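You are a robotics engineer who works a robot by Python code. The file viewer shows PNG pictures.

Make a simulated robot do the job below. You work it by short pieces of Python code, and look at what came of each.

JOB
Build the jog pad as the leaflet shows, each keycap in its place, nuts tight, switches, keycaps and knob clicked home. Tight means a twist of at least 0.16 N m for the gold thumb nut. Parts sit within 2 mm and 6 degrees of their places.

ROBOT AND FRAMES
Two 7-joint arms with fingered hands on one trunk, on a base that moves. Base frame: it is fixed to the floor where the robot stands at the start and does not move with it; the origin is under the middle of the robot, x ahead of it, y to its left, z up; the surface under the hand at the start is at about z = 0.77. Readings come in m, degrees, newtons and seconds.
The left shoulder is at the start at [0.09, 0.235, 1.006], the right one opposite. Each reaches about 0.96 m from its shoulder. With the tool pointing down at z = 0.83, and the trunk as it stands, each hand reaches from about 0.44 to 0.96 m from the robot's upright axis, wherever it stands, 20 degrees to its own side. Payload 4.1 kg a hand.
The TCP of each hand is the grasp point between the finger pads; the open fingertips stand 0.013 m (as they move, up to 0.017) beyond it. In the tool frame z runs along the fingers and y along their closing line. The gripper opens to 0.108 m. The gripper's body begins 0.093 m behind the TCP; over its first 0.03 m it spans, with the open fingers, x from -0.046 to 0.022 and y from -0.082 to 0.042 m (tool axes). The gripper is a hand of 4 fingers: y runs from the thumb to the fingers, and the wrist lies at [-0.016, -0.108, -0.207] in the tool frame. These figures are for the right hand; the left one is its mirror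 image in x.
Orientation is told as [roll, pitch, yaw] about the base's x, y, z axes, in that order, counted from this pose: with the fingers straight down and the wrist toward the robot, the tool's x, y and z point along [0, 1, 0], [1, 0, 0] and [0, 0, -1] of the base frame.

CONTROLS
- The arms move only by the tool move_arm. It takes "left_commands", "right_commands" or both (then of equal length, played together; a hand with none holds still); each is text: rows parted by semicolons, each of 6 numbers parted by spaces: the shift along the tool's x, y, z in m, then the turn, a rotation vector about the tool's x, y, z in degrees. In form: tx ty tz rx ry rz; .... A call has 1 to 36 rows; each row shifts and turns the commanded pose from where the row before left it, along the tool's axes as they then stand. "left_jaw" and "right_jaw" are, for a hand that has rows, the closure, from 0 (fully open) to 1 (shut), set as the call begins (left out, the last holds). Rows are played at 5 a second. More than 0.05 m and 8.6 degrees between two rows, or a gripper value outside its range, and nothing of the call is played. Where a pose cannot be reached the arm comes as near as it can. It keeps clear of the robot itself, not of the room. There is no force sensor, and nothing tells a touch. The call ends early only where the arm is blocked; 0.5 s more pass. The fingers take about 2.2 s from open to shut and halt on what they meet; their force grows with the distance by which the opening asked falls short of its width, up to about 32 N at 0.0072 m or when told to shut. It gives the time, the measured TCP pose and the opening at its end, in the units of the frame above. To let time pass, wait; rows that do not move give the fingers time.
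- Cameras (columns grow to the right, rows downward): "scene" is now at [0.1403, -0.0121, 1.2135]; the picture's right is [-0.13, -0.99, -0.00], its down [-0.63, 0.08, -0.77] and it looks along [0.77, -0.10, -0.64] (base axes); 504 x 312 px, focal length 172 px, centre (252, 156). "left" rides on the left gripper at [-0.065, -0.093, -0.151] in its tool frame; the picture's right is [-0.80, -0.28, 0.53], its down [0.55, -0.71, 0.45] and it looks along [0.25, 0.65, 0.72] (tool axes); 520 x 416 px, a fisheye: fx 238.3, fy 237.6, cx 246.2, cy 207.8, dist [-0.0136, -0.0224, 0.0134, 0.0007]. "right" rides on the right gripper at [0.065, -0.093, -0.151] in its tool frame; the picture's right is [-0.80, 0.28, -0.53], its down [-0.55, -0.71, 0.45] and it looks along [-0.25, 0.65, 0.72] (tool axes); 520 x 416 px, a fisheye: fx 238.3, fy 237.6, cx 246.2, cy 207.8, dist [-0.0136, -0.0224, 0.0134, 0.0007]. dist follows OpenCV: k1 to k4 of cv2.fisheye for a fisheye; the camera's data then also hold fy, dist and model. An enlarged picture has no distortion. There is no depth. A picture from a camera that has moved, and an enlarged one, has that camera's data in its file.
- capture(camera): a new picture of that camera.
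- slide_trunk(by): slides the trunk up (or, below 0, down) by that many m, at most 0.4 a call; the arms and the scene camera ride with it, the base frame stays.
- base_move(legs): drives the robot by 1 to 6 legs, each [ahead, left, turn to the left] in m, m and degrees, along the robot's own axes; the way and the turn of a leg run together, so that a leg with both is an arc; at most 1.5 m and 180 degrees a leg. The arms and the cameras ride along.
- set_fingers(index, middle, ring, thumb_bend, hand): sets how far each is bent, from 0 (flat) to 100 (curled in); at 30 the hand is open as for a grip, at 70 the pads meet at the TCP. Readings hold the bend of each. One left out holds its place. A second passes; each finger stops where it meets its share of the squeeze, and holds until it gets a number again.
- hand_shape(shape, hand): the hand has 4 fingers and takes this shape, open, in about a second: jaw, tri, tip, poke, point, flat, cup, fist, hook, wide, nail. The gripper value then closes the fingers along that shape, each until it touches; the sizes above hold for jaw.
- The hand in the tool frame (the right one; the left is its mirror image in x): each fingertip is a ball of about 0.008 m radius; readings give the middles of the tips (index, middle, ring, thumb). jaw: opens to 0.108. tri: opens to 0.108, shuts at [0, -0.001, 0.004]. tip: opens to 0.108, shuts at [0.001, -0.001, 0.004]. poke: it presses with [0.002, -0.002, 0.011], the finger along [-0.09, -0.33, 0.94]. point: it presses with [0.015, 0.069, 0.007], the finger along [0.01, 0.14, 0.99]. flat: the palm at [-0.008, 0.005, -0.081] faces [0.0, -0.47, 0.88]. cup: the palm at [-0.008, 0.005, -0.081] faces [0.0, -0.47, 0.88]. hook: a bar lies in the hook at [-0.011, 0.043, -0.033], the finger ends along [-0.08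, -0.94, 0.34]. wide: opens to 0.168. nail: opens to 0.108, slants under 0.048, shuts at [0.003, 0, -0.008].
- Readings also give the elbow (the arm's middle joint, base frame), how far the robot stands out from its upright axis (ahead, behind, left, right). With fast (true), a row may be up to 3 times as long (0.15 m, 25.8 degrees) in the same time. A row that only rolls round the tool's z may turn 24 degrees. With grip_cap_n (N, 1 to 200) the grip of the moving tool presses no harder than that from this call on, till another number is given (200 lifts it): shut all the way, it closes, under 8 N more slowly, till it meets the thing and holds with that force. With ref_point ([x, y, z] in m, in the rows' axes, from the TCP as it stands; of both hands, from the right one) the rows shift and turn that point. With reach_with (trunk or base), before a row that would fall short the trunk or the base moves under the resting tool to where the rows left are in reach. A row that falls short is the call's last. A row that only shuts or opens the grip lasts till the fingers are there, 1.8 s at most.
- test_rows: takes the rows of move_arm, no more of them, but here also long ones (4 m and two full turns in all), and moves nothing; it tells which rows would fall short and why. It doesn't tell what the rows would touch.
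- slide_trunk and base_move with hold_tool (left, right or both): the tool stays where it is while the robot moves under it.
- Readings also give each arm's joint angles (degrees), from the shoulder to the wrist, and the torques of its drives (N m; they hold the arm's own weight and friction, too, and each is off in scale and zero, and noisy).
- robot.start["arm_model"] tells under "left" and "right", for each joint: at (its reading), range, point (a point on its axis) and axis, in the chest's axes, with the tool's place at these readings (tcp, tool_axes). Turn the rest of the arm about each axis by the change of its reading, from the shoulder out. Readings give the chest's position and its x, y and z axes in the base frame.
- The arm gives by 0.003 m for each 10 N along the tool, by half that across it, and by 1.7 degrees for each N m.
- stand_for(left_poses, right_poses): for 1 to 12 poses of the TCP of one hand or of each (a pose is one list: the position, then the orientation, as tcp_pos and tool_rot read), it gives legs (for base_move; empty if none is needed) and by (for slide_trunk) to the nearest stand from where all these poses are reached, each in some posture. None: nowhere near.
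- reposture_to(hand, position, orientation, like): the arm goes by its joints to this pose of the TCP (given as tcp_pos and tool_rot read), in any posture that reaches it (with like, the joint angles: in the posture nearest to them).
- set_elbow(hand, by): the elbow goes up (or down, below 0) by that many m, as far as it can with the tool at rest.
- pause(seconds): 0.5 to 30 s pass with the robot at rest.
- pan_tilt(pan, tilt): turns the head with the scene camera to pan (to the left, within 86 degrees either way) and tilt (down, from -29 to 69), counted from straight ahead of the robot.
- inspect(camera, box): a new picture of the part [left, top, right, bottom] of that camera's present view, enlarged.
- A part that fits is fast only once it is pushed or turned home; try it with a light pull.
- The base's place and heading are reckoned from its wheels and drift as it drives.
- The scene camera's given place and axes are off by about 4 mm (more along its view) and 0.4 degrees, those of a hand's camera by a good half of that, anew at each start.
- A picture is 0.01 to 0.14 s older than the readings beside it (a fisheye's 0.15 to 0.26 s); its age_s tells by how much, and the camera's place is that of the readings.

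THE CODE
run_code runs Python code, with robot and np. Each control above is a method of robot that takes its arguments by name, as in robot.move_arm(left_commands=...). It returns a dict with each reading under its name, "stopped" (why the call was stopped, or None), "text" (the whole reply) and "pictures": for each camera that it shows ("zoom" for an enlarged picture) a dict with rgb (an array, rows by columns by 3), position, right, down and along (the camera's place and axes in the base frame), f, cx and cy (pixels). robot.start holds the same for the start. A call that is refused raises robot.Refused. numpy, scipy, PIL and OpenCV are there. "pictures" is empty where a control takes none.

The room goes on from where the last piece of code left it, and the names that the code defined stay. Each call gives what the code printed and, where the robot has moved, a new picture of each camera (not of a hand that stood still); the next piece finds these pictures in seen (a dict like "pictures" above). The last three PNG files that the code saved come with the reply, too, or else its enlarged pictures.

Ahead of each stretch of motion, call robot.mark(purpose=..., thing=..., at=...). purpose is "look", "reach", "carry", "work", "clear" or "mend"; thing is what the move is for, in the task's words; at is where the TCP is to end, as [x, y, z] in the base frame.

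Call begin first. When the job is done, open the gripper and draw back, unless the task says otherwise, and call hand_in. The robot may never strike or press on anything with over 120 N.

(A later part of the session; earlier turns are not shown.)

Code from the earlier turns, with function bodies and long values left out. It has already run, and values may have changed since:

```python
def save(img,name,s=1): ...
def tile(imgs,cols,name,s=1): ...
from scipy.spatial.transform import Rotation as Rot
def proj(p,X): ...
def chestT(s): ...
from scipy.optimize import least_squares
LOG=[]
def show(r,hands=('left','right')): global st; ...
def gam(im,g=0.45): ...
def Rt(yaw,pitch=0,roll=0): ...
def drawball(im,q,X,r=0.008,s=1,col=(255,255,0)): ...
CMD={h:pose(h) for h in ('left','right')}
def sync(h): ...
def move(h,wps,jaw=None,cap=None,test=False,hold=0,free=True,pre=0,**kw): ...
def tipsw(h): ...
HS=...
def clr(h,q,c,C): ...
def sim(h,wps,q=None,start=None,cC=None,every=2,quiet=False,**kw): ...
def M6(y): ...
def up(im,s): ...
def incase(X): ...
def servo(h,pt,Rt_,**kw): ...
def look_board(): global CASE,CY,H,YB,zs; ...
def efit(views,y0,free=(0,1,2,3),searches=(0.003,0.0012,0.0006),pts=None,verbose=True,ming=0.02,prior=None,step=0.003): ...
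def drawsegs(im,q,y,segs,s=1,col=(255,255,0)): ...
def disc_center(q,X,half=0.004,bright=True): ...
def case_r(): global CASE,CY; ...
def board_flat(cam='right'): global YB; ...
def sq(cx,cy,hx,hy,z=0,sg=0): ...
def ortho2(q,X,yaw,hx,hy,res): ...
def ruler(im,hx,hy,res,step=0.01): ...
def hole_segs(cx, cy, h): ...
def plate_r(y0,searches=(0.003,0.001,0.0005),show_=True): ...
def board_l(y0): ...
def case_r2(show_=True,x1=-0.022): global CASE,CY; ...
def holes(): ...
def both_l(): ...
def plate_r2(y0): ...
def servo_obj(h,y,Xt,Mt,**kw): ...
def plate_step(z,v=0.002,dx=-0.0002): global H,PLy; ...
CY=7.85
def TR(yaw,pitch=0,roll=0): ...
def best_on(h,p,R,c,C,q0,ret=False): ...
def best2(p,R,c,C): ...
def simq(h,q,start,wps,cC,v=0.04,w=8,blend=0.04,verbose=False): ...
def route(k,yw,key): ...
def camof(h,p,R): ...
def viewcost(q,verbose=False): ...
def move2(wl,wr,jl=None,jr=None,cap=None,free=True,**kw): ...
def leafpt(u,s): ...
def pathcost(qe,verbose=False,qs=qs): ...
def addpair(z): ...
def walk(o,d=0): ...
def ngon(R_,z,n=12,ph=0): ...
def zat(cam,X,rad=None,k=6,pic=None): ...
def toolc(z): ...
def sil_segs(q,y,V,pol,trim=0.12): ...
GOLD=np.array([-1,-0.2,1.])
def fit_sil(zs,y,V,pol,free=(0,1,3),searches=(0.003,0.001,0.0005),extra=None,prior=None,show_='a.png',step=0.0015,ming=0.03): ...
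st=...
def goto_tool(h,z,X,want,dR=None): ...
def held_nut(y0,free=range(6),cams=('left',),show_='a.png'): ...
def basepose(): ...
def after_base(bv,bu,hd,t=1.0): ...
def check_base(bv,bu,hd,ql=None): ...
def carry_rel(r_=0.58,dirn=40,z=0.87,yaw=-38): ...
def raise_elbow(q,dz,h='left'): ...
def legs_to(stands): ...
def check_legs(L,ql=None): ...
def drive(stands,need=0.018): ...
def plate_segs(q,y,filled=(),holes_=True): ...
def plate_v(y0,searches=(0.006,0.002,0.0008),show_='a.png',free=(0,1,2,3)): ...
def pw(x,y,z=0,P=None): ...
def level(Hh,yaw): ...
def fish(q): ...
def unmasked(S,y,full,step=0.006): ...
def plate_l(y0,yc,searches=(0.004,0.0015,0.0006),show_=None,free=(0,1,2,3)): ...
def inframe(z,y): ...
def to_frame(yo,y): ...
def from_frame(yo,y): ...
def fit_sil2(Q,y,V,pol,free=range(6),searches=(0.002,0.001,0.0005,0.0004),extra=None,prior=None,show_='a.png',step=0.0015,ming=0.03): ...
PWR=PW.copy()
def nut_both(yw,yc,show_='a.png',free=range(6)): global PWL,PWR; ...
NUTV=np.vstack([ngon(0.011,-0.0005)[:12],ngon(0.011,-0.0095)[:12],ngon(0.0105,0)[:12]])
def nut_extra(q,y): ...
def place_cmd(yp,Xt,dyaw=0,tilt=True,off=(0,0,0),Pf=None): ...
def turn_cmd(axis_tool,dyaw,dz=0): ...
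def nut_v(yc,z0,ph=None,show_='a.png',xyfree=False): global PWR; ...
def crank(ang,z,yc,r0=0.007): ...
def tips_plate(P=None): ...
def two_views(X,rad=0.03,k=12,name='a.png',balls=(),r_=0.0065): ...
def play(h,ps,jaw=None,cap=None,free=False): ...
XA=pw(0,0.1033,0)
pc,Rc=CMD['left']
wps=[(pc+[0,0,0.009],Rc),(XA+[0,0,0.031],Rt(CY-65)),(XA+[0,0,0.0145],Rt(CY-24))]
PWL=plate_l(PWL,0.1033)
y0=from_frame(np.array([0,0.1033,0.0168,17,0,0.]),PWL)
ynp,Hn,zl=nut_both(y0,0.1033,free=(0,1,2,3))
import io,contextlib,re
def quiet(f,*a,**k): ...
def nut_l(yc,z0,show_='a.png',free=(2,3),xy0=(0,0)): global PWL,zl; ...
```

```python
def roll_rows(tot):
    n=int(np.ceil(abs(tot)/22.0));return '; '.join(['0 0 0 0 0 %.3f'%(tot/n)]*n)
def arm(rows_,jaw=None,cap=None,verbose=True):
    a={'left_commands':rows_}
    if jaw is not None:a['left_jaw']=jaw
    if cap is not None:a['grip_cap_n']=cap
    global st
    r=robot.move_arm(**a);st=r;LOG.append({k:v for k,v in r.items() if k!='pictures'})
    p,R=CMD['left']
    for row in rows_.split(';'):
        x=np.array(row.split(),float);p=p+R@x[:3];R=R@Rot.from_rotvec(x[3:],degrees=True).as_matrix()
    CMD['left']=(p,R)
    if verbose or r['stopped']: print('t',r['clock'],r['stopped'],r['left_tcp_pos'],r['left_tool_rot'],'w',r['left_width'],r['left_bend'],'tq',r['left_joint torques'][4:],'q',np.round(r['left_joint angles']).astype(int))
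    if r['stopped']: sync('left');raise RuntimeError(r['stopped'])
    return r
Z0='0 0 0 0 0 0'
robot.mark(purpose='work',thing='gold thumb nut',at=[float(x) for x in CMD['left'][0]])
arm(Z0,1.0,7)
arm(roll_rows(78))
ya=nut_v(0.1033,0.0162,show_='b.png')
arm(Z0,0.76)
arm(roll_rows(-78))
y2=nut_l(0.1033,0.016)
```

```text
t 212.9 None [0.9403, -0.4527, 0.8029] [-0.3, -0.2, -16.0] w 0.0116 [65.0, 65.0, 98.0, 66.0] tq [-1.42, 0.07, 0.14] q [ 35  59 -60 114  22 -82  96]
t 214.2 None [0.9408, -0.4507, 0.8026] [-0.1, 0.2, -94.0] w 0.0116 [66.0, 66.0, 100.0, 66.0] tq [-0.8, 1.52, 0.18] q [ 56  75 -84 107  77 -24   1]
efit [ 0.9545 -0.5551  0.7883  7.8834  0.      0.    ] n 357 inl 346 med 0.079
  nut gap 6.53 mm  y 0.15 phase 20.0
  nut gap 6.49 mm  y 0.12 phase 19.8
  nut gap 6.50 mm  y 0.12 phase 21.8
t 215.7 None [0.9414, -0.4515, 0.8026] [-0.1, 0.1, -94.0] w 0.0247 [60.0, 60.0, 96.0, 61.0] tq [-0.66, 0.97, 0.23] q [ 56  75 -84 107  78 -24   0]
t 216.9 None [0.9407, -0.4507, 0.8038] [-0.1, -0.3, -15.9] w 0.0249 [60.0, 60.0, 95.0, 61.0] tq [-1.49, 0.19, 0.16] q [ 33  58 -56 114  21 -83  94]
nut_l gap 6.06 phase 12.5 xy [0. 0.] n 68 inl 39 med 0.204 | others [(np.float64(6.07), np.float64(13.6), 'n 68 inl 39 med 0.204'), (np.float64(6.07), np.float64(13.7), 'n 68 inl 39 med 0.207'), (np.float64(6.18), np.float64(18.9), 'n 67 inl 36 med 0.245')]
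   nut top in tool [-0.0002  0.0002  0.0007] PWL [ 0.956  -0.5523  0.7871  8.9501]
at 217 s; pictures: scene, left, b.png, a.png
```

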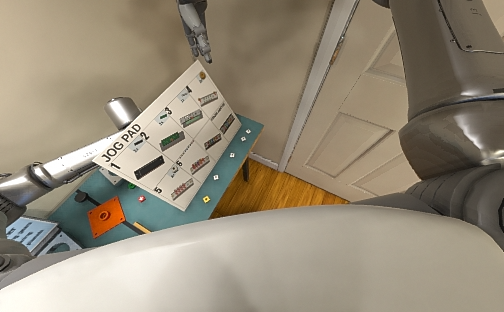

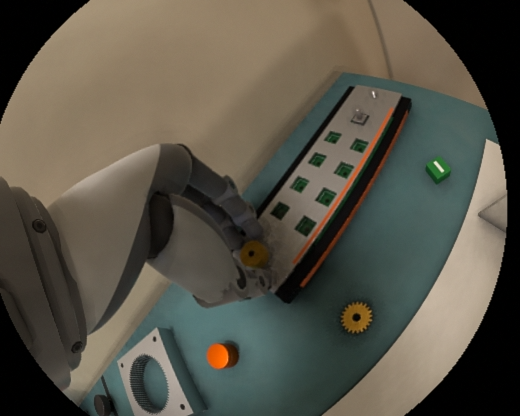

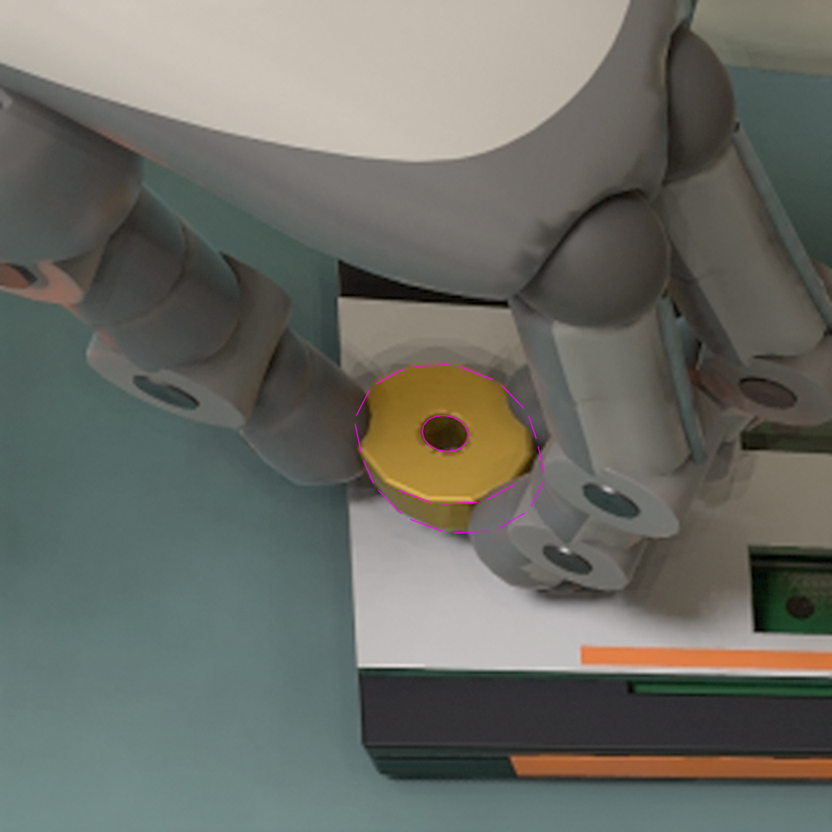

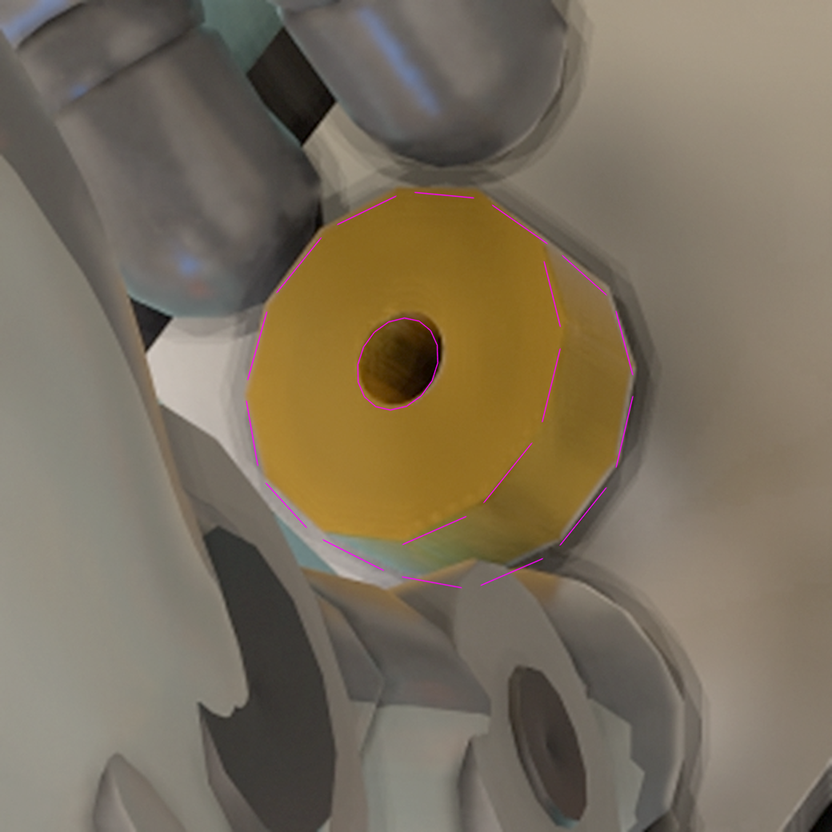

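```python
for L in LOG[-22:]:
    if 'left_tcp_pos' in L: print(L['clock'],L['left_tcp_pos'],L['left_tool_rot'],L['left_width'],L['left_bend'],[L['left_fingertips'][i] for i in (0,1,3)],L['left_joint torques'][4:])
print(LOG[-1].keys())
print(LOG[-3]['text'])
```

```text
176.4 [0.7053, 0.1659, 0.7982] [0.0, -0.4, -39.7] 0.0357 [56.0, 57.0, 95.0, 57.0] [[-0.0094, 0.0259, 0.0043], [0.01, 0.0263, 0.0033], [0.0019, -0.0269, 0.0033]] [-0.78, 1.01, 0.17]
178.1 [0.7, 0.2655, 0.813] [-0.1, -0.5, -54.2] 0.0357 [56.0, 57.0, 95.0, 57.0] [[-0.0094, 0.0259, 0.0043], [0.01, 0.0263, 0.0033], [0.0019, -0.0269, 0.0033]] [-0.37, 0.73, 0.23]
179.7 [0.6994, 0.2653, 0.7841] [-0.2, -0.3, -53.9] 0.0357 [56.0, 57.0, 95.0, 57.0] [[-0.0094, 0.0259, 0.0043], [0.01, 0.0263, 0.0033], [0.0019, -0.0269, 0.0033]] [-0.4, 0.81, 0.24]
181.2 [0.6991, 0.2654, 0.784] [-0.2, -0.3, -53.9] 0.0161 [63.0, 65.0, 96.0, 64.0] [[-0.0087, 0.0158, 0.0035], [0.0089, 0.0149, 0.004], [0.0003, -0.0148, 0.0033]] [-0.26, 0.89, 0.2]
182.5 [0.6992, 0.2665, 0.8033] [-0.1, -0.3, -53.9] 0.0156 [64.0, 65.0, 100.0, 65.0] [[-0.0087, 0.0158, 0.0035], [0.0089, 0.0149, 0.004], [0.0001, -0.0165, 0.0029]] [-0.37, 0.81, 0.19]
184.0 [0.7041, 0.2275, 0.8596] [-0.2, -0.5, -40.0] 0.0148 [64.0, 65.0, 100.0, 65.0] [[-0.0087, 0.0158, 0.0035], [0.0089, 0.0149, 0.004], [0.0001, -0.0165, 0.0029]] [-0.64, 1.11, 0.17]
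185.3 [0.705, 0.2277, 0.8593] [-0.1, -0.3, -40.1] 0.016 [64.0, 65.0, 100.0, 65.0] [[-0.0087, 0.0158, 0.0035], [0.0099, 0.015, 0.0041], [0.0001, -0.0165, 0.0029]] [-0.61, 1.09, 0.14]
189.0 [0.8795, -0.3474, 0.8584] [-0.2, -0.4, -93.2] 0.0168 [64.0, 65.0, 100.0, 64.0] [[-0.0087, 0.0158, 0.0035], [0.0099, 0.015, 0.0041], [0.0004, -0.0148, 0.0036]] [-0.73, 1.07, 0.16]
191.3 [0.9373, -0.448, 0.8297] [-2.5, 0.9, -52.2] 0.0138 [64.0, 64.0, 100.0, 65.0] [[-0.0101, 0.0162, 0.0041], [0.0095, 0.0154, 0.0033], [-0.0001, -0.016, 0.0032]] [-1.29, 0.68, 0.21]
193.0 [0.9411, -0.4483, 0.8071] [-1.4, -1.8, -52.3] 0.016 [64.0, 65.0, 100.0, 64.0] [[-0.0101, 0.0162, 0.0041], [0.0095, 0.0154, 0.0033], [-0.0001, -0.016, 0.0032]] [-1.1, 0.64, 0.22]
194.7 [0.9423, -0.4477, 0.8017] [-1.4, -1.9, -52.3] 0.0145 [64.0, 65.0, 100.0, 65.0] [[-0.0086, 0.0159, 0.0034], [0.0099, 0.0159, 0.0043], [0.0, -0.0152, 0.0033]] [-0.67, 0.56, 0.21]
197.6 [0.9417, -0.4475, 0.8021] [-1.3, -1.9, -96.9] 0.0144 [64.0, 65.0, 100.0, 65.0] [[-0.0108, 0.0161, 0.0039], [0.0089, 0.0148, 0.0041], [0.0, -0.0152, 0.0033]] [-0.46, 0.71, 0.29]
198.9 [0.9442, -0.4489, 0.8032] [-1.4, -1.8, -96.9] 0.014 [63.0, 65.0, 100.0, 66.0] [[-0.0108, 0.0161, 0.0039], [0.0089, 0.0148, 0.0041], [0.0, -0.0152, 0.0033]] [-0.78, 1.28, 0.18]
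200.4 [0.9439, -0.4494, 0.8038] [-1.4, -1.9, -96.9] 0.0299 [58.0, 58.0, 95.0, 60.0] [[-0.0091, 0.0238, 0.0038], [0.0087, 0.024, 0.004], [0.0022, -0.0242, 0.0033]] [-0.59, 0.98, 0.19]
202.2 [0.9448, -0.4335, 0.8211] [9.1, -0.1, -78.2] 0.0304 [58.0, 58.0, 95.0, 59.0] [[-0.0091, 0.0238, 0.0038], [0.0087, 0.024, 0.004], [0.002, -0.0255, 0.0041]] [-0.86, 0.76, 0.19]
205.4 [0.9442, -0.4343, 0.8178] [9.1, -0.2, -78.2] 0.0304 [58.0, 58.0, 95.0, 59.0] [[-0.009, 0.0244, 0.0053], [0.0087, 0.024, 0.004], [0.002, -0.0255, 0.0041]] [-0.57, 0.83, 0.26]
208.7 [0.9459, -0.4327, 0.8158] [9.3, -0.2, -78.0] 0.0303 [62.0, 58.0, 95.0, 59.0] [[-0.0084, 0.0199, 0.0026], [0.0087, 0.024, 0.004], [0.002, -0.0255, 0.0041]] [-0.39, 1.95, 0.47]
211.4 [0.9403, -0.4505, 0.8031] [-0.4, -0.2, -15.9] 0.0311 [57.0, 58.0, 95.0, 59.0] [[-0.0087, 0.0242, 0.0053], [0.0087, 0.024, 0.004], [0.002, -0.0255, 0.0041]] [-1.37, 0.19, 0.16]
212.9 [0.9403, -0.4527, 0.8029] [-0.3, -0.2, -16.0] 0.0116 [65.0, 65.0, 98.0, 66.0] [[-0.0094, 0.0143, 0.0048], [0.0094, 0.0149, 0.0039], [0.0, -0.0153, 0.0045]] [-1.42, 0.07, 0.14]
214.2 [0.9408, -0.4507, 0.8026] [-0.1, 0.2, -94.0] 0.0116 [66.0, 66.0, 100.0, 66.0] [[-0.0097, 0.0132, 0.0045], [0.0096, 0.014, 0.0047], [0.0, -0.0153, 0.0045]] [-0.8, 1.52, 0.18]
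215.7 [0.9414, -0.4515, 0.8026] [-0.1, 0.1, -94.0] 0.0247 [60.0, 60.0, 96.0, 61.0] [[-0.0102, 0.0218, 0.0049], [0.0098, 0.0208, 0.0048], [0.0009, -0.0219, 0.0031]] [-0.66, 0.97, 0.23]
216.9 [0.9407, -0.4507, 0.8038] [-0.1, -0.3, -15.9] 0.0249 [60.0, 60.0, 95.0, 61.0] [[-0.0088, 0.0208, 0.0047], [0.0098, 0.0208, 0.0048], [0.0009, -0.0219, 0.0031]] [-1.49, 0.19, 0.16]
dict_keys(['stopped', 'text', 'clock', 'left_tcp_pos', 'left_tool_rot', 'left_width', 'left_shape', 'left_bend', 'left_fingertips', 'left_joint angles', 'left_joint torques', 'left_elbow', 'right_tcp_pos', 'right_tool_rot', 'right_width', 'right_shape', 'right_bend', 'right_fingertips', 'right_joint angles', 'right_joint torques', 'right_elbow', "left joints allow a turn about the tool's z of", 'trunk travel left (down, up)', 'robot x, y, heading', 'stands out', 'chest position', 'chest axes', 'head pan, tilt'])
clock: 214.2
left_tcp_pos: [0.9408, -0.4507, 0.8026]
left_tool_rot: [-0.1, 0.2, -94.0]
left_width: 0.0116
left_shape: tri
left_bend: [66.0, 66.0, 100.0, 66.0]
left_fingertips: [[-0.0097, 0.0132, 0.0045], [0.0096, 0.014, 0.0047], [0.0274, -0.0055, -0.0704], [0.0, -0.0153, 0.0045]]
left_joint angles: [56.3, 75.0, -83.9, 107.1, 77.2, -23.9, 0.6]
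left_joint torques: [21.05, 9.67, 9.02, 1.6, -0.8, 1.52, 0.18]
left_elbow: [0.8844, -0.0491, 1.179]
right_tcp_pos: [0.7042, -0.626, 1.1146]
right_tool_rot: [1.1, 18.9, -30.1]
right_width: 0.0726
right_shape: fingers
right_bend: [44.0, 44.0, 44.0, 42.0]
right_fingertips: [[0.0088, 0.0422, 0.004], [-0.0094, 0.0433, 0.0039], [-0.0266, 0.0426, 0.0003], [-0.0045, -0.0428, 0.0026]]
right_joint angles: [96.9, 37.9, -69.4, 107.9, 86.1, -86.4, 74.5]
right_joint torques: [23.52, 6.56, 8.88, -1.9, -1.19, 0.03, 0.12]
right_elbow: [0.3566, -0.7811, 1.3082]
left joints allow a turn about the tool's z of: [0.0, 0.0]
trunk travel left (down, up): [-0.706, 0.234]
robot x, y, heading: [0.2772, -0.2338, -47.2]
stands out: [0.673, 0.289, 0.648, 0.374]
chest position: [0.2837, -0.233, 1.1982]
chest axes: [[0.6812, -0.7321, -0.0045], [0.7321, 0.6812, -0.0015], [0.0042, -0.0023, 1.0]]
head pan, tilt: [-10.1, 61.9]
at 217 s; pictures: none, as the robot has not moved
```

```python
def stroke(a=80,cap=7,dz=0.0,back=True,opn=0.76):
    arm(Z0+'; '+roll_rows(a),1.0,cap)
    if back: arm(Z0+'; '+roll_rows(-a)+('; 0 0 %.5f 0 0 0'%dz if dz else ''),opn)
for i in range(4):
    stroke(80)
    y2=nut_l(0.1033,y2[2]-0.0002)
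```

```text
t 219.1 None [0.9416, -0.4516, 0.8021] [0.3, -0.4, -96.3] w 0.0125 [66.0, 65.0, 100.0, 65.0] tq [-0.52, 0.96, 0.23] q [ 53  74 -79 106  81 -26  -6]
t 221.7 None [0.9398, -0.4499, 0.8027] [-0.2, -0.2, -16.2] w 0.0245 [60.0, 61.0, 95.0, 61.0] tq [-1.48, 0.26, 0.21] q [ 31  56 -53 114  20 -84  92]
nut_l gap 5.88 phase 25.0 xy [0. 0.] n 71 inl 52 med 0.146 | others [(np.float64(5.85), np.float64(1.7), 'n 70 inl 48 med 0.169'), (np.float64(5.84), np.float64(0.6), 'n 69 inl 48 med 0.178'), (np.float64(5.82), np.float64(14.4), 'n 68 inl 43 med 0.189')]
   nut top in tool [ 0.     -0.0005  0.0014] PWL [ 0.9544 -0.5526  0.7873  8.5049]
t 223.9 None [0.9404, -0.4525, 0.803] [0.1, -0.1, -96.1] w 0.0143 [66.0, 66.0, 100.0, 64.0] tq [-0.87, 1.26, 0.14] q [ 52  74 -77 106  81 -28  -6]
t 226.3 None [0.9395, -0.4508, 0.8034] [-0.2, -0.2, -16.0] w 0.0264 [60.0, 61.0, 95.0, 61.0] tq [-1.43, 0.18, 0.14] q [ 30  55 -52 114  20 -85  91]
nut_l gap 5.68 phase 8.1 xy [0. 0.] n 67 inl 45 med 0.186 | others [(np.float64(5.75), np.float64(14.6), 'n 65 inl 42 med 0.189'), (np.float64(5.7), np.float64(13.9), 'n 67 inl 42 med 0.207'), (np.float64(5.79), np.float64(11.7), 'n 67 inl 43 med 0.217')]
   nut top in tool [-0.0005 -0.0007  0.0005] PWL [ 0.9547 -0.5529  0.7874  9.3567]
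t 229.0 None [0.9409, -0.4507, 0.804] [0.1, -0.1, -96.1] w 0.0136 [65.0, 66.0, 100.0, 65.0] tq [-0.84, 1.62, 0.16] q [ 51  74 -75 106  81 -28  -6]
t 231.3 None [0.9415, -0.4524, 0.8047] [-0.3, -0.2, -16.3] w 0.0242 [60.0, 61.0, 95.0, 61.0] tq [-1.46, 0.23, 0.17] q [ 30  54 -50 114  19 -85  89]
nut_l gap 5.49 phase 24.4 xy [0. 0.] n 67 inl 46 med 0.136 | others [(np.float64(5.5), np.float64(5.3), 'n 68 inl 48 med 0.153'), (np.float64(5.5), np.float64(4.7), 'n 68 inl 50 med 0.162'), (np.float64(5.51), np.float64(22.9), 'n 67 inl 44 med 0.167')]
   nut top in tool [ 0.     -0.0012  0.0011] PWL [ 0.9562 -0.5535  0.7865  9.4516]
t 233.6 None [0.9413, -0.4529, 0.8027] [0.2, 0.0, -96.2] w 0.0132 [66.0, 65.0, 100.0, 64.0] tq [-0.99, 1.29, 0.13] q [ 49  74 -72 106  80 -30  -7]
t 236.8 None [0.9415, -0.4532, 0.8025] [-0.1, -0.2, -16.0] w 0.0264 [61.0, 60.0, 95.0, 60.0] tq [-1.35, 0.37, 0.12] q [ 29  53 -49 113  18 -86  88]
nut_l gap 5.43 phase 16.5 xy [0. 0.] n 72 inl 56 med 0.073 | others [(np.float64(5.42), np.float64(16.4), 'n 70 inl 53 med 0.071'), (np.float64(5.43), np.float64(18.4), 'n 71 inl 55 med 0.095'), (np.float64(5.43), np.float64(18.5), 'n 71 inl 55 med 0.095')]
   nut top in tool [ 0.0002 -0.0006  0.0005] PWL [ 0.9541 -0.5535  0.7866  8.0616]
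at 237 s; pictures: scene, a.png
```

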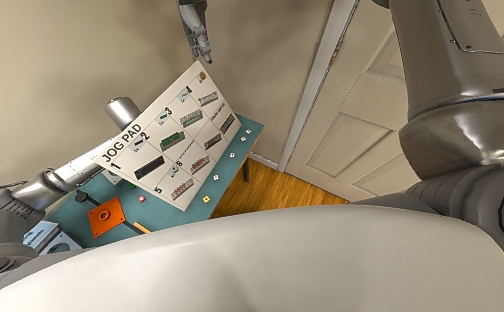

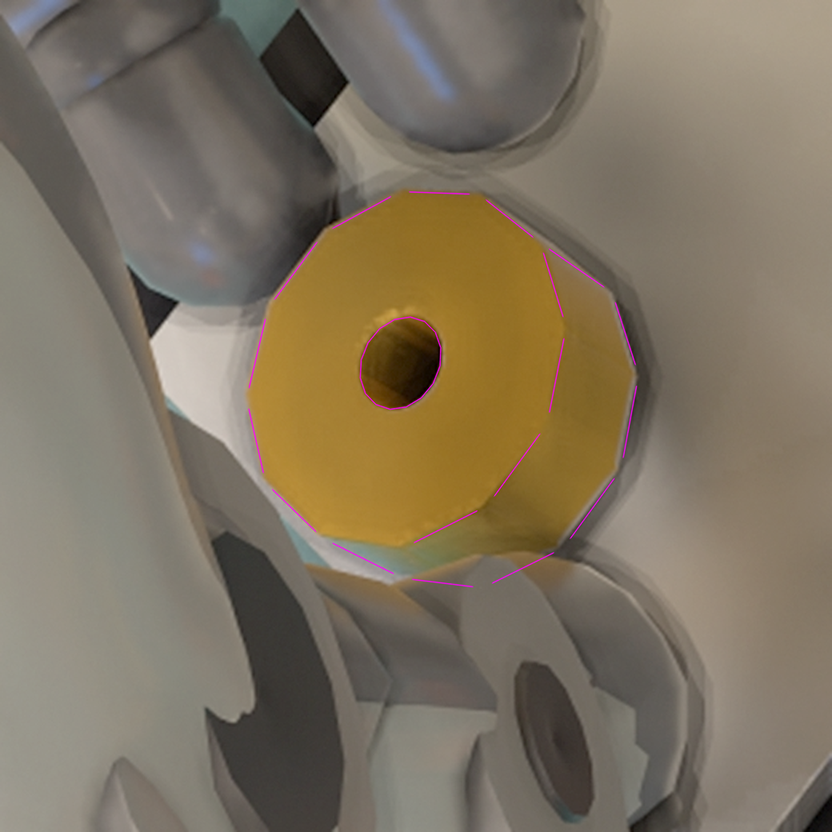

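```python
c_,C_=chestT(st);qn=np.array(st['left_joint angles']);print(clr('left',qn,c_+[0.0025,0.0007,-0.0036],C_),st['left_elbow'])
print(HS.shape);print(HS[::max(1,len(HS)//40)])
def Rpt(yaw,tilt=8): return Rt(yaw)@Rot.from_euler('x',tilt,degrees=True).as_matrix()
d=np.array([-0.01,0.14,0.99])
for t in (8,-8): print(t,Rpt(0,t)@d)
PT=np.array([-0.015,0.068,0.0])
for yw in (-55,-65,-75):
    R_=Rpt(CY+yw)
    w=[(CMD['left'][0]+[0,0,0.03],Rt(CY-35)),(pw(0,0.1033-0.024,0.05)-R_@PT,R_),(pw(0,0.1033-0.024,0.01)-R_@PT,R_)]+[(pw(0.0175*np.cos(a),0.1033+0.0175*np.sin(a),0.01)-R_@PT,R_) for a in np.radians(np.arange(-90,-451,-45))]
    q,e=sim('left',w,quiet=True)
    print(clr('left',q,c_,C_))
```

```text
((0.014, 'leaf'), (0.029, 'leaf'), (0.018, 'back')) [0.8289, -0.0639, 0.9991]
(10, 4)
[[ 0.     0.    -0.     0.012]
 [ 0.     0.045 -0.035  0.014]
 [-0.02   0.055 -0.03   0.014]
 [-0.035  0.06  -0.025  0.014]
 [ 0.    -0.035 -0.04   0.016]
 [-0.013  0.015 -0.085  0.035]
 [-0.013 -0.02  -0.11   0.036]
 [-0.016 -0.055 -0.14   0.036]
 [-0.016 -0.08  -0.17   0.037]
 [ 0.068 -0.098 -0.158  0.024]]
8 [ 0.0009 -0.01   -0.9998]
-8 [ 0.2764 -0.01   -0.9609]
rows 11 worst (0.005, 'leaf', 0, 3) end [ 26  66 -48 121  37 -67  61] 
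((0.016, 'leaf'), (0.055, 'leaf'), (0.034, 'leaf'))
rows 12 worst (0.008, 'leaf', 0, 1) end [ 27  69 -49 119  42 -59  49] 
((0.035, 'leaf'), (0.08, 'leaf'), (0.048, 'back'))
rows 13 worst (0.008, 'leaf', 0, 1) end [ 30  72 -51 116  50 -53  36] 
((0.052, 'leaf'), (0.073, 'back'), (0.044, 'back'))
at 237 s; pictures: none, as the robot has not moved
```

```python
stroke(76,back=False)
arm(Z0,0.74)
Rp=Rpt(CY-78)
X1=pw(0,0.1033-0.025,0.036)-Rp@PT
w=[(CMD['left'][0]+[0,0,0.022],CMD['left'][1]),(X1,Rp)]
q,e=sim('left',w,quiet=True,v=0.02,blend=0.008)
robot.mark(purpose='reach',thing='gold thumb nut',at=[float(x) for x in X1])
move('left',w,v=0.02,blend=0.008,free=False)
print(tips_plate())
r=show(robot.hand_shape(shape='point',hand='left'),('left',));print(r['left_bend'],r['left_fingertips']);print(tips_plate())
two_views(pw(0,0.09,0.025),0.05,k=8,balls=tipsw('left'))
```

```text
t 238.7 None [0.9415, -0.4506, 0.8023] [0.4, 0.1, -92.1] w 0.014 [65.0, 66.0, 100.0, 64.0] tq [-0.85, 0.86, 0.16] q [ 45  73 -68 107  72 -32   2]
t 240.3 None [0.9405, -0.4513, 0.8034] [0.3, 0.1, -92.0] w 0.0272 [59.0, 59.0, 95.0, 60.0] tq [-0.69, 1.0, 0.23] q [ 45  73 -68 107  72 -32   2]
rows 7 worst (0.03, 'back', 1, 0) end [ 42  78 -64 117  55 -46  37] 
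t 242.0 stopped None base [0.2773, -0.2338, -47.2] chest [0.2823, -0.2325, 1.2002]
left [0.9365, -0.4073, 0.8337] vu [ 0.4051 -0.4509  0.8337] [0.0, 7.9, -69.8] w 0.0273 q [40.8, 77.7, -63.5, 117.1, 54.9, -46.1, 36.9]
  rows 7 err mm [ 1.5 -0.1  0. ] deg [-0.09 -0.03  0.35] [59.0, 59.0, 95.0, 60.0]
[[-0.0023  0.1245  0.037 ]
 [ 0.0163  0.1283  0.0384]
 [ 0.0291  0.1514  0.1055]
 [-0.0011  0.1689  0.0454]]
t 243.6 stopped None base [0.2773, -0.2338, -47.2] chest [0.2823, -0.2325, 1.2002]
left [0.9364, -0.4074, 0.8336] vu [ 0.405  -0.451   0.8336] [0.1, 8.2, -70.2] w 0.0001 q [40.9, 77.7, -63.6, 117.1, 55.0, -46.2, 36.7]
[25.0, 98.0, 96.0, 94.0] [[-0.0151, 0.0717, -0.0022], [0.0118, -0.0076, -0.0586], [0.0273, -0.0103, -0.0604], [-0.0109, 0.0366, -0.0272]]
[[ 0.002   0.0741  0.0373]
 [ 0.0136  0.1485  0.1045]
 [ 0.0283  0.1541  0.1067]
 [-0.0004  0.1054  0.0671]]
at 244 s; pictures: scene, left, a.png
```

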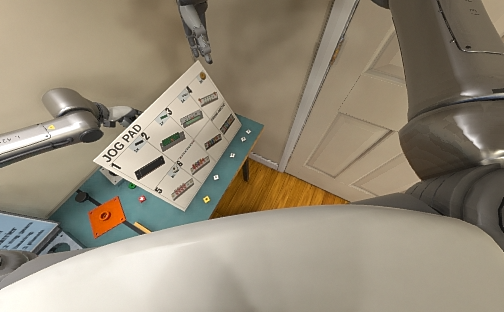

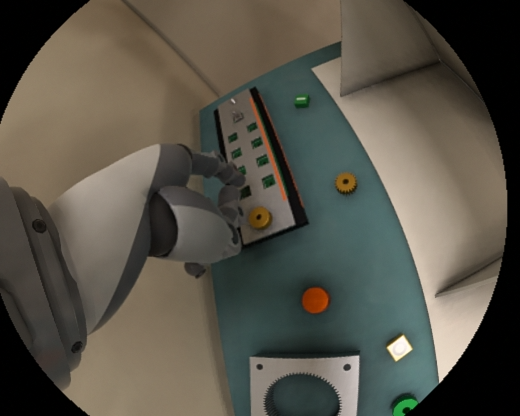

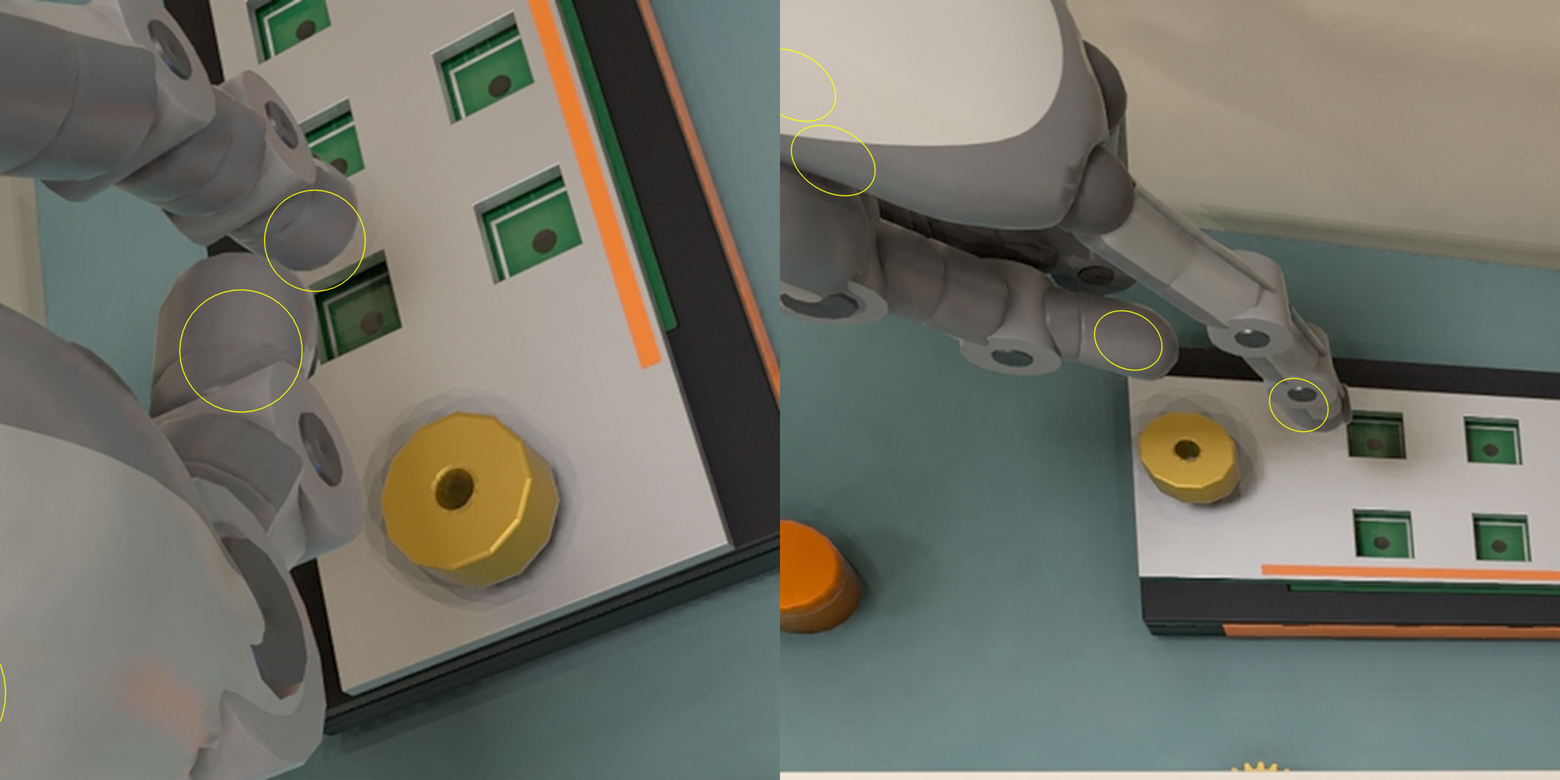

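```python
PT=np.array([-0.0151,0.0717,-0.0015])
def ptpos(ang,r0,z,yc,off=(0,0)): return pw(r0*np.cos(np.radians(ang))+off[0],yc+r0*np.sin(np.radians(ang))+off[1],z)-Rp@PT
PW=np.array([0.9545,-0.5535,0.7880,7.9,0,0]);PWR=plate_v(PWR,(0.003,0.0015,0.0008),None)
move('left',[(ptpos(-90,0.022,0.0115,0.1033),Rp)],v=0.012,cap=30,free=False)
print(tips_plate()[0],st['left_fingertips'][0])
PWR=plate_v(PWR,(0.003,0.0015,0.0008),None);PWL=plate_l(PWL,0.1033)
Xq=np.array([0,0.09,0.011])
zl=zat('left',pw(*Xq,PWL),0.022);zr=zat('right',pw(*Xq,PWR),k=18)
ql,qr=inframe(zl,PWL),inframe(zr,PWR)
pt,Rt_=toolc(zl);tipc=(pt+Rt_@PT-PWL[:3])@M6(PWL);print('tip by camera',tipc)
ims=[]
for q in (ql,qr):
    im=up(gam(q['rgb'],0.6),2);drawball(im,q,tipc,0.007,s=2);ims.append(im)
tile(ims,2,'a.png',0.8)
```

```text
efit [ 0.9541 -0.5549  0.7887  8.0247  0.      0.    ] n 371 inl 362 med 0.083
t 245.1 stopped None base [0.2773, -0.2338, -47.2] chest [0.2823, -0.2326, 1.2002]
left [0.9342, -0.4014, 0.8076] vu [ 0.4035 -0.4448  0.8076] [0.1, 8.2, -70.2] w 0.0001 q [38.2, 76.3, -64.1, 115.5, 51.8, -44.3, 37.1]
  rows 5 err mm [ 0.9 -0.5 -0.4] deg [ 0.22 -0.03 -0.06] [27.0, 99.0, 100.0, 99.0]
[0.     0.0839 0.0089] [-0.0151, 0.0687, 0.0009]
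efit [ 0.9542 -0.555   0.7886  8.0232  0.      0.    ] n 366 inl 354 med 0.08
efit [ 0.9545 -0.5545  0.7883  8.1691  0.      0.    ] n 257 inl 253 med 0.04
tip by camera [0.001  0.0798 0.0123]
at 245 s; pictures: scene, left, a.png
```

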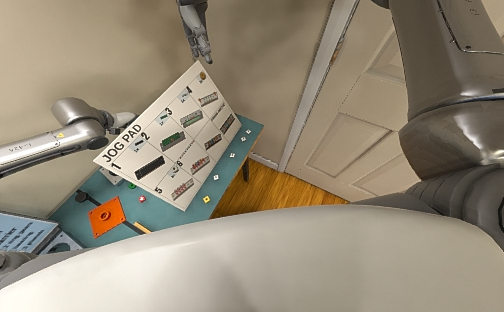

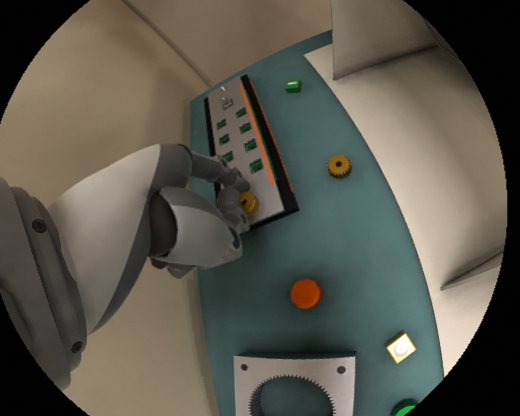

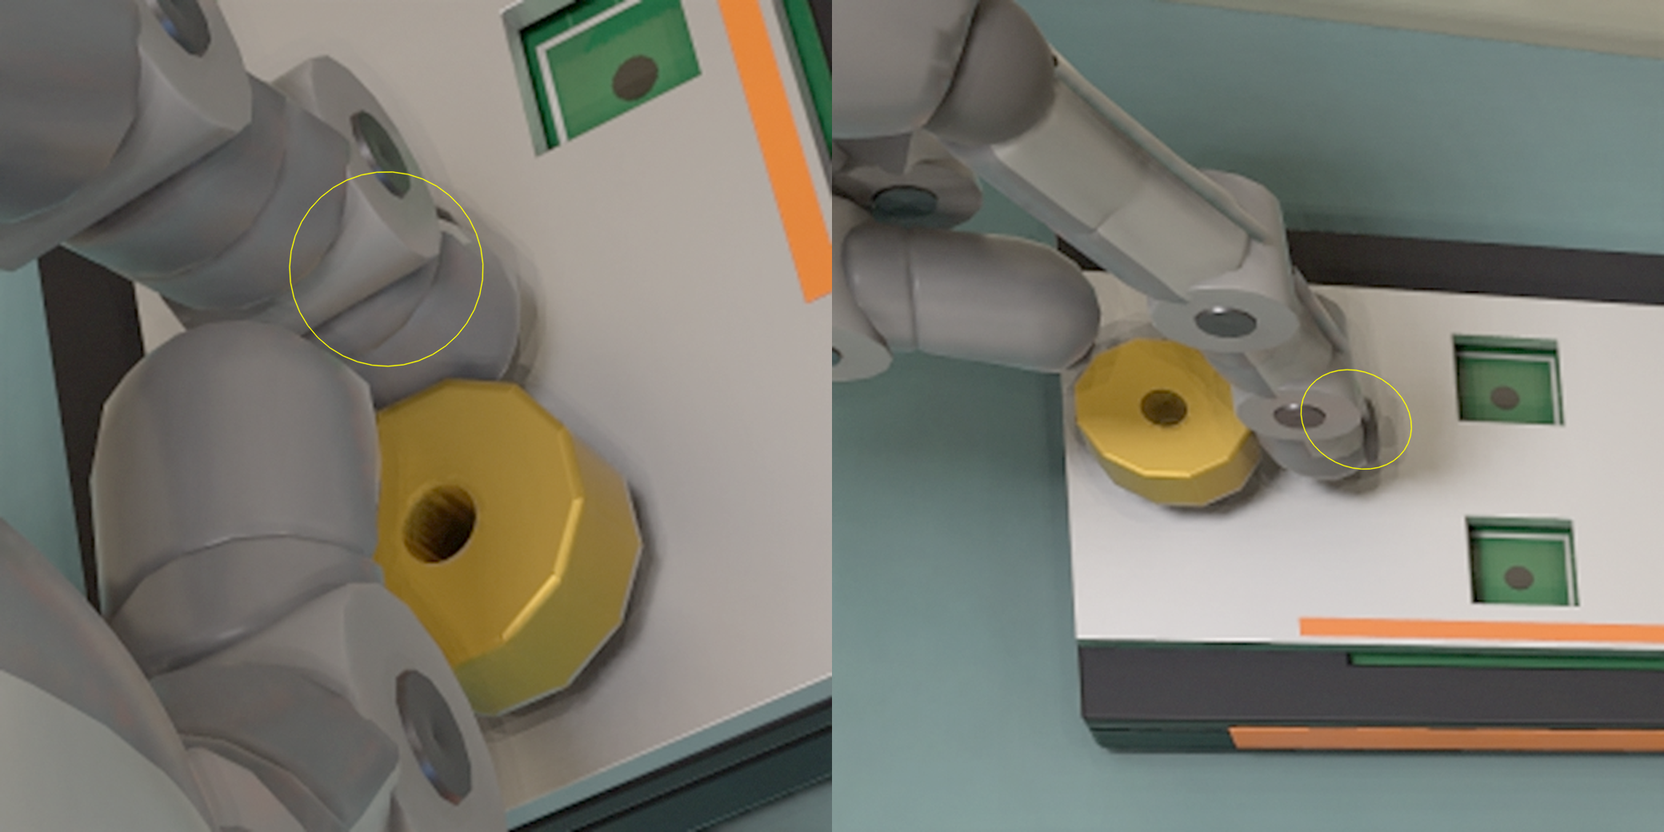

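```python
def ray(q,uv):
    d=np.array(q['right'])*(uv[0]-q['cx'])/q['f']+np.array(q['down'])*(uv[1]-q['cy'])/q['f']+np.array(q['along']);return d/np.linalg.norm(d)
def tri2(obs):
    s=least_squares(lambda X:np.concatenate([(proj(q,X[None])[0]-uv) for q,uv in obs]),np.array([0,0.08,0.01]),x_scale=1e-3);return s.x,s.fun
Xt,res=tri2([(ql,np.array([425,305])/1.6),(qr,np.array([1323-832,430])/1.6)]);print(Xt,res)
print('in tool',Rt_.T@(pw(*Xt,PWL)-pt))
ims=[]
for q in (ql,qr):
    im=up(gam(q['rgb'],0.6),2);drawball(im,q,Xt,0.007,s=2);ims.append(im)
tile(ims,2,'a.png',0.8)
print('cmd tip plate',(CMD['left'][0]+Rp@PT-PW[:3])@M6(PW))
```

```text
[-0.0013  0.0842  0.0123] [-0.7176  0.0839 -0.1675  1.4353]
in tool [-0.0164  0.067  -0.0008]
cmd tip plate [0.     0.0813 0.0115]
at 245 s; pictures: a.png
```

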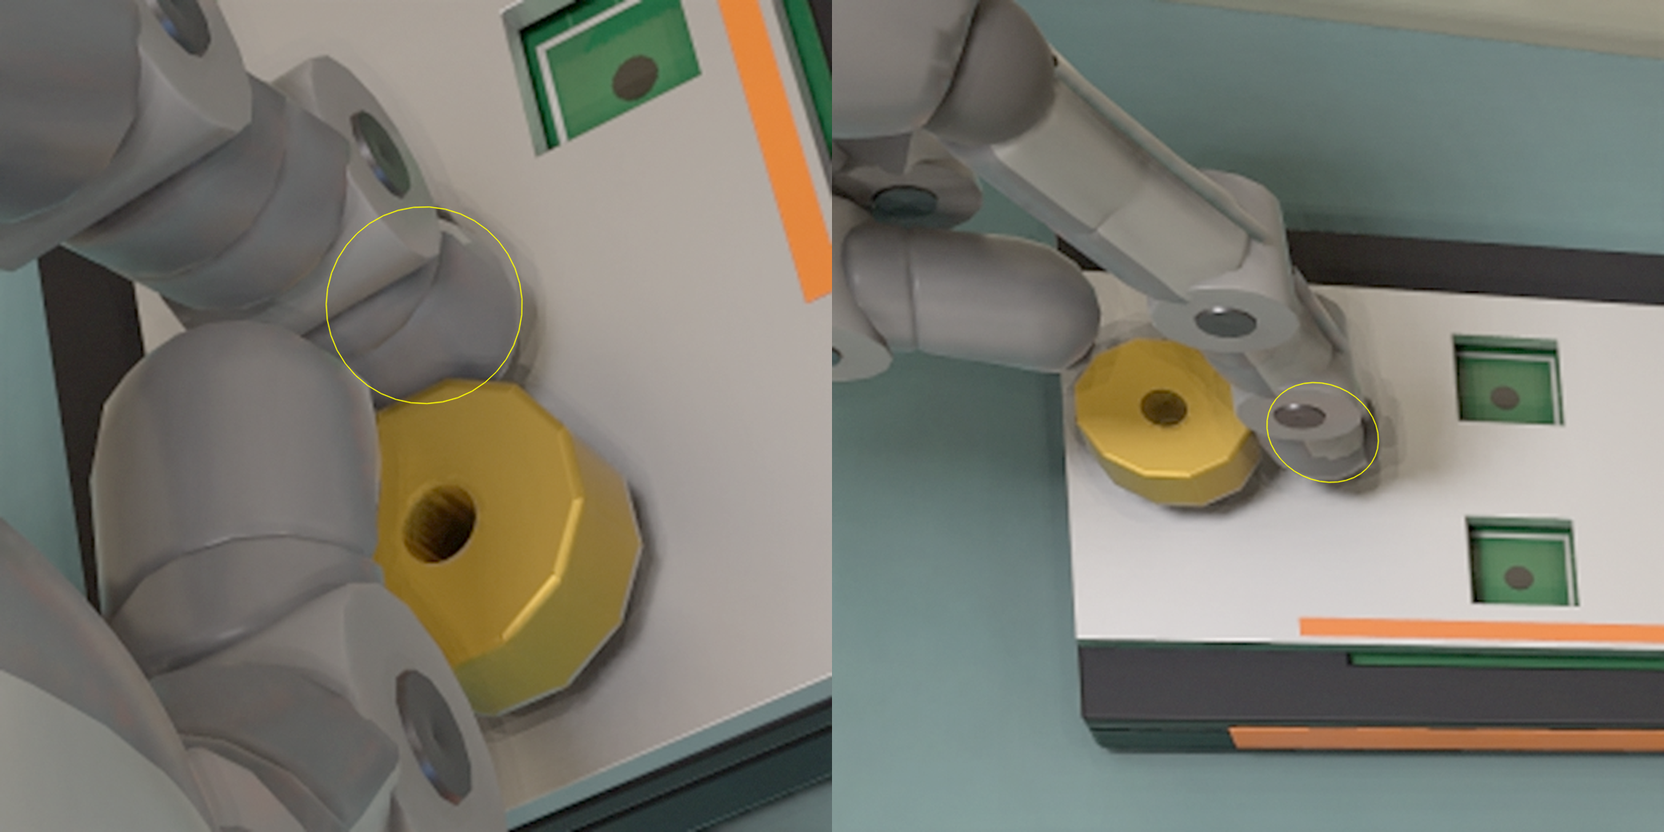

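```python
OFF=np.array([0.0013,-0.0029])
def orbit(n,r0,z,yc,a0=-90,step=20,first=True):
    ps=[(ptpos(a0-a,r0,z,yc,OFF),Rp) for a in np.arange(0 if first else step,360*n+0.1,step)]
    for i in range(0,len(ps),36): play('left',ps[i:i+36])
robot.mark(purpose='work',thing='gold thumb nut',at=[float(x) for x in ptpos(-90,0.0172,0.01,0.1033,OFF)])
P0=PWR.copy()
orbit(1,0.0172,0.0100,0.1033)
yn=nut_v(0.1033,0.0148,show_='a.png');print('case moved',np.round((PWR-P0)[:4]*[1000,1000,1000,1],2),st['left_fingertips'][0])
```

```text
t 249.3 stopped None base [0.2773, -0.2338, -47.2] chest [0.282, -0.2316, 1.2002]
left [0.9339, -0.3995, 0.8087] vu [ 0.4034 -0.4429  0.8087] [0.1, 8.2, -70.1] w 0.0001 q [38.4, 76.5, -64.6, 115.4, 51.6, -43.8, 37.3]
  rows 19 err mm [-0.5 -0.7  2.2] deg [ 0.22 -0.03  0.04] [27.0, 99.0, 100.0, 99.0]
efit [ 0.9543 -0.5548  0.7886  7.9867  0.      0.    ] n 364 inl 354 med 0.084
  nut gap 5.29 mm  y 0.22 phase 13.7
  nut gap 5.30 mm  y 0.19 phase 11.5
  nut gap 5.35 mm  y 0.18 phase 20.4
case moved [ 0.1   0.2   0.08 -0.04] [-0.0153, 0.069, 0.0002]
at 249 s; pictures: scene, a.png
```

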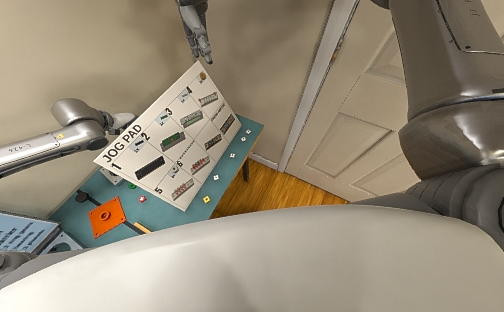

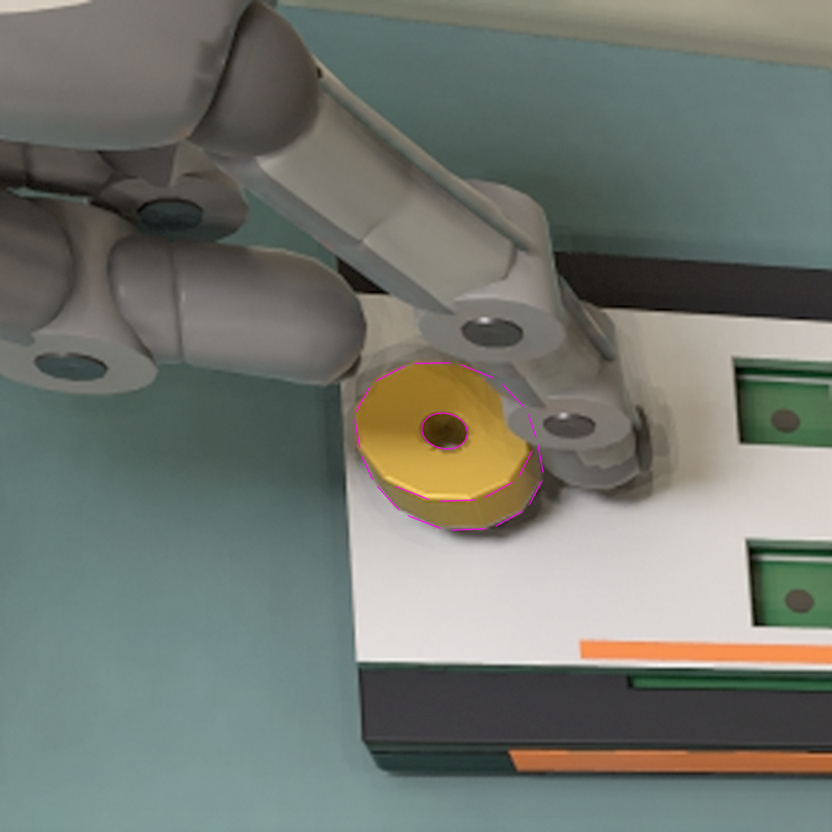

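```python
P0=PWR.copy()
orbit(1,0.0159,0.0095,0.1033,first=False)
yn=nut_v(0.1033,0.0145,show_='a.png');print('case moved',np.round((PWR-P0)[:4]*[1000,1000,1000,1],2),st['left_fingertips'][0])
```

```text
t 253.4 stopped None base [0.2773, -0.2338, -47.2] chest [0.2819, -0.2316, 1.2002]
left [0.9354, -0.3988, 0.8063] vu [ 0.4049 -0.4424  0.8063] [0.1, 8.2, -70.1] w 0.0001 q [37.7, 76.4, -64.1, 115.3, 51.5, -43.8, 37.0]
  rows 18 err mm [ 1.2 -1.3  0.3] deg [ 0.22 -0.03  0.04] [26.0, 99.0, 100.0, 99.0]
efit [ 0.9541 -0.5549  0.7887  8.0349  0.      0.    ] n 366 inl 355 med 0.083
  nut gap 5.53 mm  y 0.18 phase 29.1
  nut gap 5.45 mm  y 0.20 phase 26.3
  nut gap 5.49 mm  y 0.19 phase 23.6
case moved [-0.11 -0.12  0.06  0.05] [-0.015, 0.0704, 0.0003]
at 253 s; pictures: scene, a.png
```

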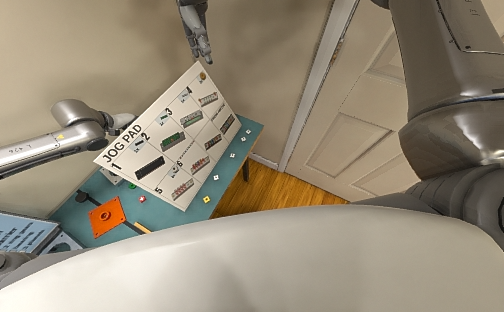

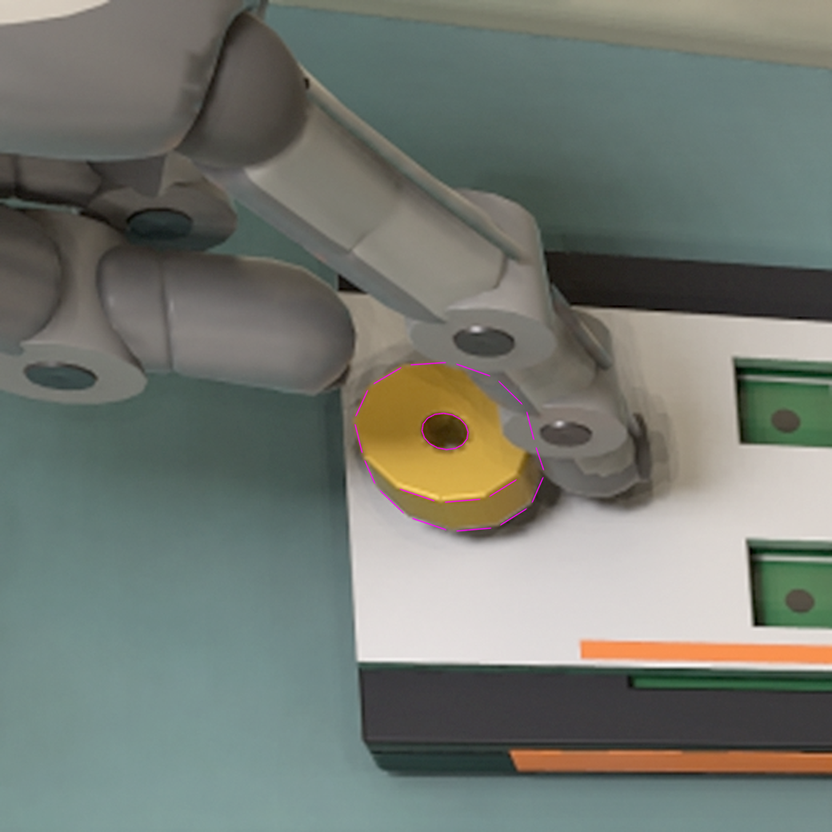

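```python
yb=nut_l(0.1033,0.0152)
print([L['left_joint torques'] for L in LOG[-4:]])
```

```text
nut_l gap 5.19 phase 19.2 xy [0. 0.] n 56 inl 38 med 0.113 | others [(np.float64(5.25), np.float64(23.0), 'n 53 inl 38 med 0.125'), (np.float64(5.24), np.float64(23.8), 'n 54 inl 38 med 0.141'), (np.float64(5.23), np.float64(25.0), 'n 54 inl 38 med 0.142')]
   nut top in tool [-0.0133  0.0511 -0.0038] PWL [ 0.9537 -0.5541  0.7884  8.0414]
[[16.65, 12.28, 8.94, 2.74, -0.91, 0.79, 0.15], [15.88, 12.59, 8.35, 3.07, -1.03, 0.69, 0.25], [15.93, 12.54, 8.34, 3.25, -0.75, 0.71, 0.14], [16.17, 12.92, 7.37, 2.71, -0.67, 0.73, 0.14]]
at 253 s; pictures: a.png
```

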